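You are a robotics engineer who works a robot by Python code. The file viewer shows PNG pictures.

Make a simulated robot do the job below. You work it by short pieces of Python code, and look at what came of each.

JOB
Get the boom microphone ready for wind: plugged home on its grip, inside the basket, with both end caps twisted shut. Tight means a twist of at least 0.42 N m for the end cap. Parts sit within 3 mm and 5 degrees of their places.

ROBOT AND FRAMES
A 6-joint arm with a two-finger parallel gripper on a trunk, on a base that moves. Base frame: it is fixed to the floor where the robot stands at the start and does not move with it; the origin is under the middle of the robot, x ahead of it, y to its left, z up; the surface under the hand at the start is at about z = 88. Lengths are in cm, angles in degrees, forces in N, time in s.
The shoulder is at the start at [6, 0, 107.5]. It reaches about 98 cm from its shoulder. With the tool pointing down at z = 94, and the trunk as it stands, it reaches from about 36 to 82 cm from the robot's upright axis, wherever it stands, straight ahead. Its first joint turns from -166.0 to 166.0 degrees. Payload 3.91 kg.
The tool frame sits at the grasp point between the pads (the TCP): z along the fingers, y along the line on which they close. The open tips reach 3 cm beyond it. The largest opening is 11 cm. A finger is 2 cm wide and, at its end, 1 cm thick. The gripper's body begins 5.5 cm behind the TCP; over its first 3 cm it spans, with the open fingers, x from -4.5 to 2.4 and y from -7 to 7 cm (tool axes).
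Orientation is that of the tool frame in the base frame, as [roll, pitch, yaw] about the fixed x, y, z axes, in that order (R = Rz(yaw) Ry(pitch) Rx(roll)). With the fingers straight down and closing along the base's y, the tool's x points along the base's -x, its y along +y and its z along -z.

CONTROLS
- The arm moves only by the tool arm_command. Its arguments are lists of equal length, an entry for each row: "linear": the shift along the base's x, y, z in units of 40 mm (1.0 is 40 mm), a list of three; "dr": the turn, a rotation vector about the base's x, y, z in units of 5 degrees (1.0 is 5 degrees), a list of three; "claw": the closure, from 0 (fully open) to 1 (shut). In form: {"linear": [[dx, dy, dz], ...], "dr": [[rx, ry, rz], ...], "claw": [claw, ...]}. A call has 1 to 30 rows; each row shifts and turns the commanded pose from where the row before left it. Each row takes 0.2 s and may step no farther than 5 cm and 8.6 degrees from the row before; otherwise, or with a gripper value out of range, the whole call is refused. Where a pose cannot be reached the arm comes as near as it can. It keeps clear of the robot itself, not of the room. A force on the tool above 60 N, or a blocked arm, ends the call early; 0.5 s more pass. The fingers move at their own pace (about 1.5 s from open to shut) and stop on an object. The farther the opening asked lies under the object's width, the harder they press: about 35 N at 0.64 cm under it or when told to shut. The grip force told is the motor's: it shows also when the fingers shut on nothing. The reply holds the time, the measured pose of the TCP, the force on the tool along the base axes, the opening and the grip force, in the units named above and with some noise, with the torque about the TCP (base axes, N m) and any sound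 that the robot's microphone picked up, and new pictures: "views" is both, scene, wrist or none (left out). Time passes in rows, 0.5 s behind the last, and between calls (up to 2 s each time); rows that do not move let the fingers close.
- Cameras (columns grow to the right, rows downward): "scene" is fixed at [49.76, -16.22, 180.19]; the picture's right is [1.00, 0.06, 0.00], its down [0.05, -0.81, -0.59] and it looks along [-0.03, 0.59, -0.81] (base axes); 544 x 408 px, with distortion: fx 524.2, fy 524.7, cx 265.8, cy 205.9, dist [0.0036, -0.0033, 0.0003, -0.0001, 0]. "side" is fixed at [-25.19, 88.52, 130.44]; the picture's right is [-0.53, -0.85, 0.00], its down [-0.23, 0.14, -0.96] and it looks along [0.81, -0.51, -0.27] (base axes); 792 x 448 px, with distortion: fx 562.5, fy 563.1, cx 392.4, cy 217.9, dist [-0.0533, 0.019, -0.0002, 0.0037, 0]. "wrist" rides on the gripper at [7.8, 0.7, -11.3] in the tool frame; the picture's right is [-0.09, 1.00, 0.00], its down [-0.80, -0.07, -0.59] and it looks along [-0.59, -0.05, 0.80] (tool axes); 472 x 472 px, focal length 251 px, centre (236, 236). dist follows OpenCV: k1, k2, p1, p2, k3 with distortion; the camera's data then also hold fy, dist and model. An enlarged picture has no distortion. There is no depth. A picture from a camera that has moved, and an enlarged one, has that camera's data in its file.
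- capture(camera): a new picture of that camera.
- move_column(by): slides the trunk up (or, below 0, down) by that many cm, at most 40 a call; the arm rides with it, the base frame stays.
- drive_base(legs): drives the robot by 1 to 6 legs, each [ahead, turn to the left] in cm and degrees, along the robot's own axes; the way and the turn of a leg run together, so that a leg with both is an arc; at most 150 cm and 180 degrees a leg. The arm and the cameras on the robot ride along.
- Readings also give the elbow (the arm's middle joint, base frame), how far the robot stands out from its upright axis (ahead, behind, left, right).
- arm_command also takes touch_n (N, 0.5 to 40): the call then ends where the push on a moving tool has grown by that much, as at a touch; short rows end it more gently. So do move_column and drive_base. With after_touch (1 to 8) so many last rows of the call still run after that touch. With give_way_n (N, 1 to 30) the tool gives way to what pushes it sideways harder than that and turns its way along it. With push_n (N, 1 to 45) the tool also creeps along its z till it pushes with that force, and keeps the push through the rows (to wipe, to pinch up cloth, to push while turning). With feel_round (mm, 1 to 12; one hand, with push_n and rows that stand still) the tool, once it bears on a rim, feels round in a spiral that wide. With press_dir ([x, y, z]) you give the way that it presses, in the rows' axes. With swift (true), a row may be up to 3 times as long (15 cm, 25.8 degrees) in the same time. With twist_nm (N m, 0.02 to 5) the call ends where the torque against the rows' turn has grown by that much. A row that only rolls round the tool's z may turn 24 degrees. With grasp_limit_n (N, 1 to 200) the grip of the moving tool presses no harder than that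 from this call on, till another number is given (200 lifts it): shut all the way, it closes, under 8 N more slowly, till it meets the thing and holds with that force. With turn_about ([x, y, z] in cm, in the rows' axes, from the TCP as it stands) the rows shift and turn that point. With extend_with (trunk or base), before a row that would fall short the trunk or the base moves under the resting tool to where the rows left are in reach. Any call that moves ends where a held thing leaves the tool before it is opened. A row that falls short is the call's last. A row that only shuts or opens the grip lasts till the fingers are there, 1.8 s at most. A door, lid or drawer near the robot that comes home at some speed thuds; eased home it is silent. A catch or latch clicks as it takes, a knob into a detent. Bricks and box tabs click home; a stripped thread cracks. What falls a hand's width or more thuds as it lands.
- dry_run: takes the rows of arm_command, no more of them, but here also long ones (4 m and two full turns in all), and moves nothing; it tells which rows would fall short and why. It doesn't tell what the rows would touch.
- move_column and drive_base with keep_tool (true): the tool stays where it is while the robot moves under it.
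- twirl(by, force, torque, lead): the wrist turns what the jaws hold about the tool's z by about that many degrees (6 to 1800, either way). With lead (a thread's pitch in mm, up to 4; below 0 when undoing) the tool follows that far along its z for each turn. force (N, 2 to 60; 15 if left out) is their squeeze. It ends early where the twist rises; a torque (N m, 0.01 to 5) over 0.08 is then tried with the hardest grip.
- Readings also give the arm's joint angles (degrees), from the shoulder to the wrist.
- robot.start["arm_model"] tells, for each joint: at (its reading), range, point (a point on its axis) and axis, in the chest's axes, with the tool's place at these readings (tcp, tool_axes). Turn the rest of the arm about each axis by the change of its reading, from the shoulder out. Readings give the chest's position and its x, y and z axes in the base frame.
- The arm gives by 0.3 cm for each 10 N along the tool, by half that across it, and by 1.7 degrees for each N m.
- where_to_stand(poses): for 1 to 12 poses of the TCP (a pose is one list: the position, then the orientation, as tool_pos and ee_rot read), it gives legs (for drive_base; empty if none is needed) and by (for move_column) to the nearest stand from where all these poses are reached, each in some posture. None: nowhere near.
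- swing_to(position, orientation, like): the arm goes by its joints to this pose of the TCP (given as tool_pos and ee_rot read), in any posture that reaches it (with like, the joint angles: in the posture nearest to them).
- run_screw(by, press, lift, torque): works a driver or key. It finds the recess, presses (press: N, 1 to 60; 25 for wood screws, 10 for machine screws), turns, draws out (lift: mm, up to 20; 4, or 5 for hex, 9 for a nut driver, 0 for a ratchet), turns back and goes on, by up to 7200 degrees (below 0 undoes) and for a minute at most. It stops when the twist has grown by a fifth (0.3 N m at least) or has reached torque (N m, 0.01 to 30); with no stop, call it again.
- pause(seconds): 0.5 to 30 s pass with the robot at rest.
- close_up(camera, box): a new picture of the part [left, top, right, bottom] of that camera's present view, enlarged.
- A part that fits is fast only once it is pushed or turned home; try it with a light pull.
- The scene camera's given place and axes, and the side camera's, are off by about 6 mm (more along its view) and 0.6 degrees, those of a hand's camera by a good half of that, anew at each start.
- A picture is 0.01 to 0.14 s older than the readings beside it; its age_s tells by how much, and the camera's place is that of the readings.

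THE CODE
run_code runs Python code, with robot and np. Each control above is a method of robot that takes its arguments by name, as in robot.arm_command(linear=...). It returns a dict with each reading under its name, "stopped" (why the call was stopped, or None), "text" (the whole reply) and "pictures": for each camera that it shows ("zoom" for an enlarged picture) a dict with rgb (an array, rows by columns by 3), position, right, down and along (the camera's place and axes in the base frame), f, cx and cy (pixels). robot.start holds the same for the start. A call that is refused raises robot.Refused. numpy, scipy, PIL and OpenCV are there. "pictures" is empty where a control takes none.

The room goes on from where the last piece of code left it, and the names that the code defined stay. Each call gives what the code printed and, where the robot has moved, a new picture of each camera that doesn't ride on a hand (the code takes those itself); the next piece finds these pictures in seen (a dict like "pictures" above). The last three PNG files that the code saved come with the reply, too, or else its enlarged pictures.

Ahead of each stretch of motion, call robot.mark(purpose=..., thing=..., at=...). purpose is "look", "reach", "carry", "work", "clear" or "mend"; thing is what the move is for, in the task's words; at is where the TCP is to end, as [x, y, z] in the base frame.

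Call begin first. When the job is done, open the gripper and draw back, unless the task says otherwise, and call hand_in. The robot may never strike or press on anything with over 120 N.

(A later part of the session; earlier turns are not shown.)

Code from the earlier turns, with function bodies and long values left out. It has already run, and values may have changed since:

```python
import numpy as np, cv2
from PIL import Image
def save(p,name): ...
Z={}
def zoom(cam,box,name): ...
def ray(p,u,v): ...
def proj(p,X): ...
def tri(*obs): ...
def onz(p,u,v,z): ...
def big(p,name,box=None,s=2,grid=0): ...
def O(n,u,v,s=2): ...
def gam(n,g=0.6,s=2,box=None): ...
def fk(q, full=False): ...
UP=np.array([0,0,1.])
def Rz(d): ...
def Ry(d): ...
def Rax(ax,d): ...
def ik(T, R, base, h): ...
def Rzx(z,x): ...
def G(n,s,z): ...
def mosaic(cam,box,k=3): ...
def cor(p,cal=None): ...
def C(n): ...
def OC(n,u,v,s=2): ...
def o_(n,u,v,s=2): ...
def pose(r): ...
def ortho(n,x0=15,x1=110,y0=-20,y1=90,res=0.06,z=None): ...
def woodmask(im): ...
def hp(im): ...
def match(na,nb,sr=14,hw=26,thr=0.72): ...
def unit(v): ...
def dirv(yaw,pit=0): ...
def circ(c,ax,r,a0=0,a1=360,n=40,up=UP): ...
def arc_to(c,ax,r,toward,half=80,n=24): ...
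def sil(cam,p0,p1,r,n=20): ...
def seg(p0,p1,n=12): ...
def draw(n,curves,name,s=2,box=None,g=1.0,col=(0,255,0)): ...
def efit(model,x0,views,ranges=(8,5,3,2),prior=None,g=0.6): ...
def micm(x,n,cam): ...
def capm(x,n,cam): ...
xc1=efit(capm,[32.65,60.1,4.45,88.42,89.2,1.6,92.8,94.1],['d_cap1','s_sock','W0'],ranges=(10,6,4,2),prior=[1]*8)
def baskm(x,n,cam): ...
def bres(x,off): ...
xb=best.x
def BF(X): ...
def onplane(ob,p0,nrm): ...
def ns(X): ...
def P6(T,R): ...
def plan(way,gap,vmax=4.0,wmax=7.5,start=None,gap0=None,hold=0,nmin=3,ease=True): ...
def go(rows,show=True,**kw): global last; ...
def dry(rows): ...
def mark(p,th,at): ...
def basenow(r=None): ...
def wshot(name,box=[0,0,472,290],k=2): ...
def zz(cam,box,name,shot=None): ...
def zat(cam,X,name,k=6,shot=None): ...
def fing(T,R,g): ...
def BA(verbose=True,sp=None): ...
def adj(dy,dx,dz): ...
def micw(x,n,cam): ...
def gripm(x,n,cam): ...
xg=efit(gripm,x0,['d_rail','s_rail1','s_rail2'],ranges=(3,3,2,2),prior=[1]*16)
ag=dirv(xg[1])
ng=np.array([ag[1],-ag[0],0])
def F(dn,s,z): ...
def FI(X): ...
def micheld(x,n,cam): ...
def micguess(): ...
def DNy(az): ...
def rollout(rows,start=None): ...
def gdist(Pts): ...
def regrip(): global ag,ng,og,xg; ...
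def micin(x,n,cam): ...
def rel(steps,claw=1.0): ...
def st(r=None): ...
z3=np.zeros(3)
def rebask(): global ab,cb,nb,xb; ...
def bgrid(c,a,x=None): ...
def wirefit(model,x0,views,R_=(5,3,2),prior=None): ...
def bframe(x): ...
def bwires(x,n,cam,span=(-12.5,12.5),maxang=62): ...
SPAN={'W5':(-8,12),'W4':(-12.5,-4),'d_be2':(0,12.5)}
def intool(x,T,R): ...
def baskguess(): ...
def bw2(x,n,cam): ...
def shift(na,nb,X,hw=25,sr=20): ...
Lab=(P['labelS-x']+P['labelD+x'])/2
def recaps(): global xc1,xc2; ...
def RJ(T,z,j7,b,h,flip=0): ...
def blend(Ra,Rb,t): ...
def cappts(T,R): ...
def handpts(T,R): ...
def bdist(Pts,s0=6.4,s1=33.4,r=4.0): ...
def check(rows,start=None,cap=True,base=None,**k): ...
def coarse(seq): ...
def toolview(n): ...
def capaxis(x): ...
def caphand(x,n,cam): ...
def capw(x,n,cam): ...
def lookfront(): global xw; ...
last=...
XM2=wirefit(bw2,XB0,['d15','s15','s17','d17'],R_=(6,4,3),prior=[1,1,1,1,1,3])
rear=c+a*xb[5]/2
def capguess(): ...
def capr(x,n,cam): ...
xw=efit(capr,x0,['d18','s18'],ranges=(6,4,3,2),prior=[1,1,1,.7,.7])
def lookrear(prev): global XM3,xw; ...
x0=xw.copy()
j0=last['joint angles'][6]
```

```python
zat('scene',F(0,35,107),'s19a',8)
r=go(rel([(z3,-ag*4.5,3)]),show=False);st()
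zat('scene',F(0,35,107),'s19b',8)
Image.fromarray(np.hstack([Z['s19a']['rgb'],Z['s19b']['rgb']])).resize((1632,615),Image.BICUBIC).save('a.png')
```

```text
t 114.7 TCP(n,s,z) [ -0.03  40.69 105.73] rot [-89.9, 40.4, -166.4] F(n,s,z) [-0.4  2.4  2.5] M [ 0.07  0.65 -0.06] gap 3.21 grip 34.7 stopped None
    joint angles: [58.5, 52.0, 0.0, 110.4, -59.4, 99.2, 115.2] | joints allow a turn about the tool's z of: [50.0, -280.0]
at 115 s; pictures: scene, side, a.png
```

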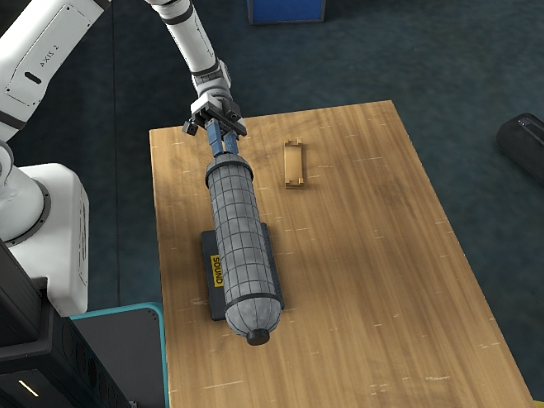

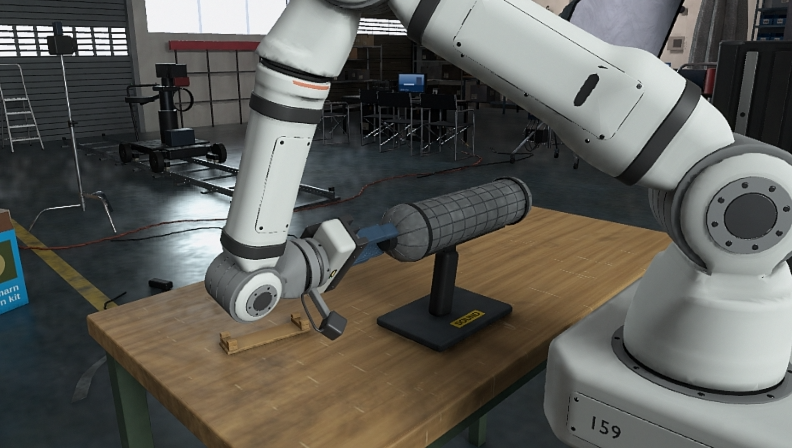

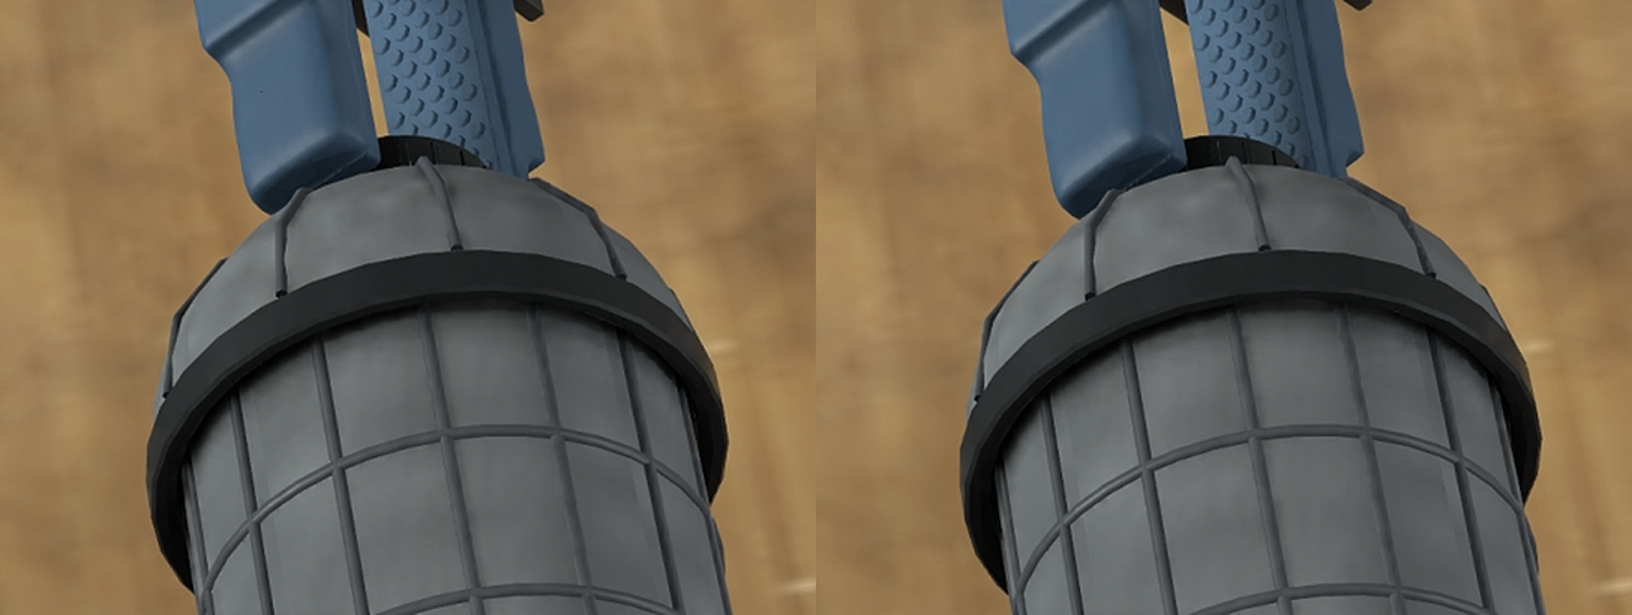

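```python
T,R=pose(last);Tend=T+ag*7+UP*9
mark('clear','second end cap',Tend)
r=go(dict(linear=[[0,0,0]],dr=[[0,0,0]],claw=[1-6.5/11]),show=False);st()
T,R=pose(last)
rows=plan([(T+ag*3.5,R),(Tend,Rax(ng,15)@R)],11,gap0=6.5,vmax=2.8);d=dry(rows)
if 'every row' in d['text']:
    r=go(rows,show=False);st()
zat('side',F(0,22,102),'d20',2.6);zat('scene',F(0,19,105.6),'s20',1.9);zat('side',F(0,22,91),'d20b',4)
zat('scene',F(0,31,105.6),'s18',5);zat('side',F(0,30,105.6),'d18',4.5);zat('side',F(0,6,105.6),'d13',7);zat('scene',F(0,6,105.6),'s13',6)
SPAN.update({'d20':(-11,11),'s20':(-11,11)})
XE=wirefit(bw2,XM2,['d20','s20','d18','s18'],R_=(6,4,3),prior=[1,1,1,1,1,5]);c,a,e1,e2=bframe(XE);print('basket centre',FI(c),'home was',FI(XM2[:3]))
xr=efit(capr,xw,['d18','s18'],ranges=(6,4,3,2),prior=[1,1,1,2,2]);xf=efit(capw,np.r_[F(.05,7.29,105.57),xg[1],0],['d13','s13'],ranges=(6,4,3,2),prior=[1,1,1,2,2])
print('rear rim',FI(xr[:3]),xr[3]+180-XE[3],xr[4],'front rim',FI(xf[:3]),xf[3]-XE[3],xf[4]);print('stand',shift('D0','d20b',Lab))
big(Z['d20'],'d20',s=2);big(Z['s20'],'s20',s=2)
```

```text
t 115.7 TCP(n,s,z) [ -0.01  40.69 105.69] rot [-89.7, 41.4, -166.1] F(n,s,z) [0.1 0.6 0.5] M [ 0.06 -0.   -0.05] gap 6.51 grip 0.2 stopped None
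    joint angles: [58.4, 52.2, 0.0, 110.3, -59.4, 99.4, 116.4] | joints allow a turn about the tool's z of: [50.0, -280.0]
7 every row is in reach
t 117.5 TCP(n,s,z) [ -0.09  47.62 114.7 ] rot [-109.4, 39.9, -179.0] F(n,s,z) [-0.3  0.1  0.8] M [-0.04 -0.02  0.02] gap 10.99 grip 0.2 stopped None
    joint angles: [52.4, 37.5, 0.0, 106.5, -50.6, 98.0, 103.5] | joints allow a turn about the tool's z of: [60.0, -270.0]
wirefit [ 44.107  31.566 105.577 103.672  -0.007   0.16 ] 0.25
basket centre [  0.02  20.06 105.58] home was [  0.05  20.06 105.58]
fit [ 41.071  43.972 105.579 -76.184  -0.016] med res px 0.26
fit [ 47.107  19.171 105.576 103.696  -0.258] med res px 0.28
rear rim [  0.02  32.83 105.58] 0.14324307077811227 -0.01573879092389209 front rim [ -0.02   7.31 105.58] 0.02363119182204798 -0.25772343328021496
stand (array([-2.96,  1.82,  0.95]), array([-0.01,  0.22]))
at 118 s; pictures: scene, side, d20.png, s20.png
```

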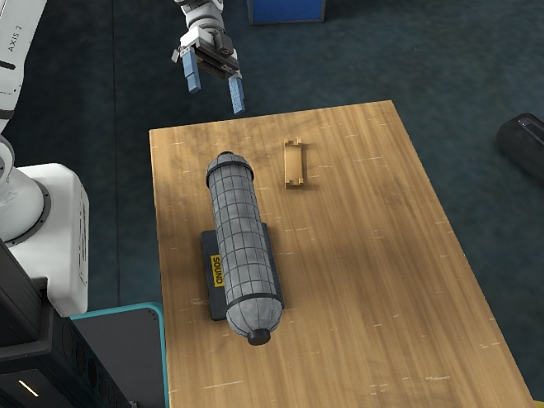

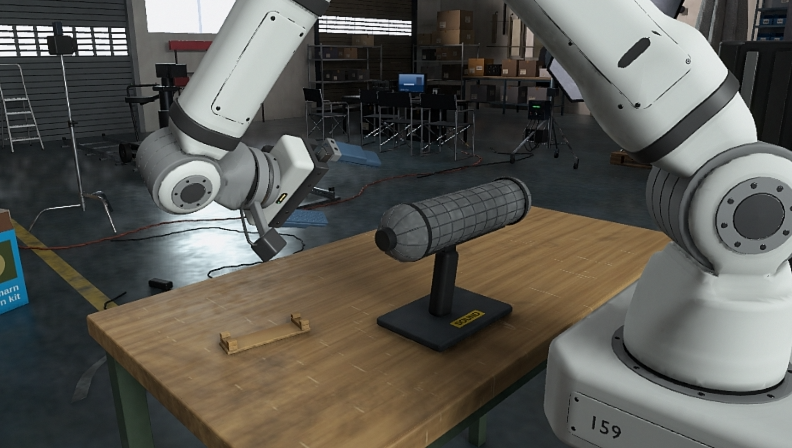

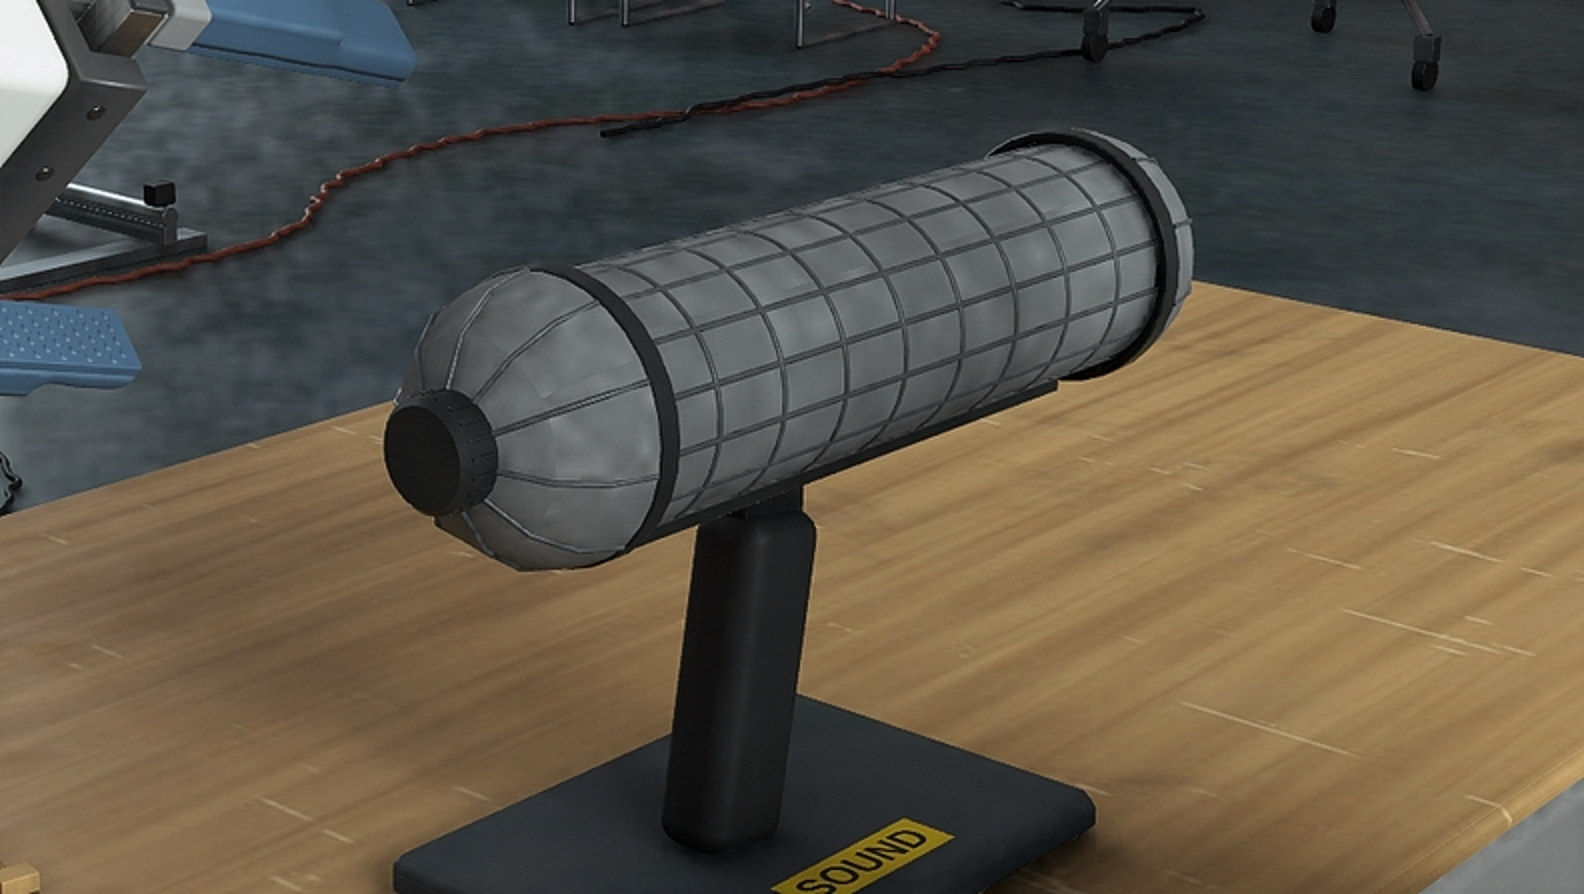

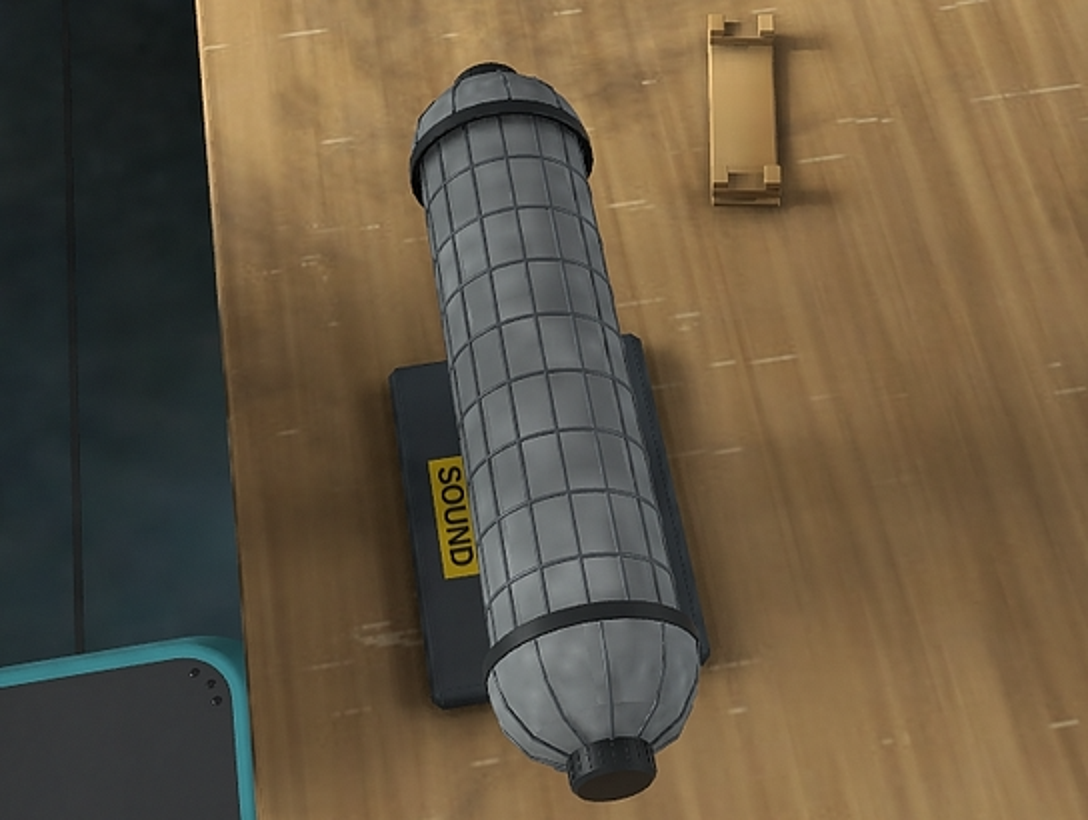

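Request:
hand_in()

```text
Handed in.
```

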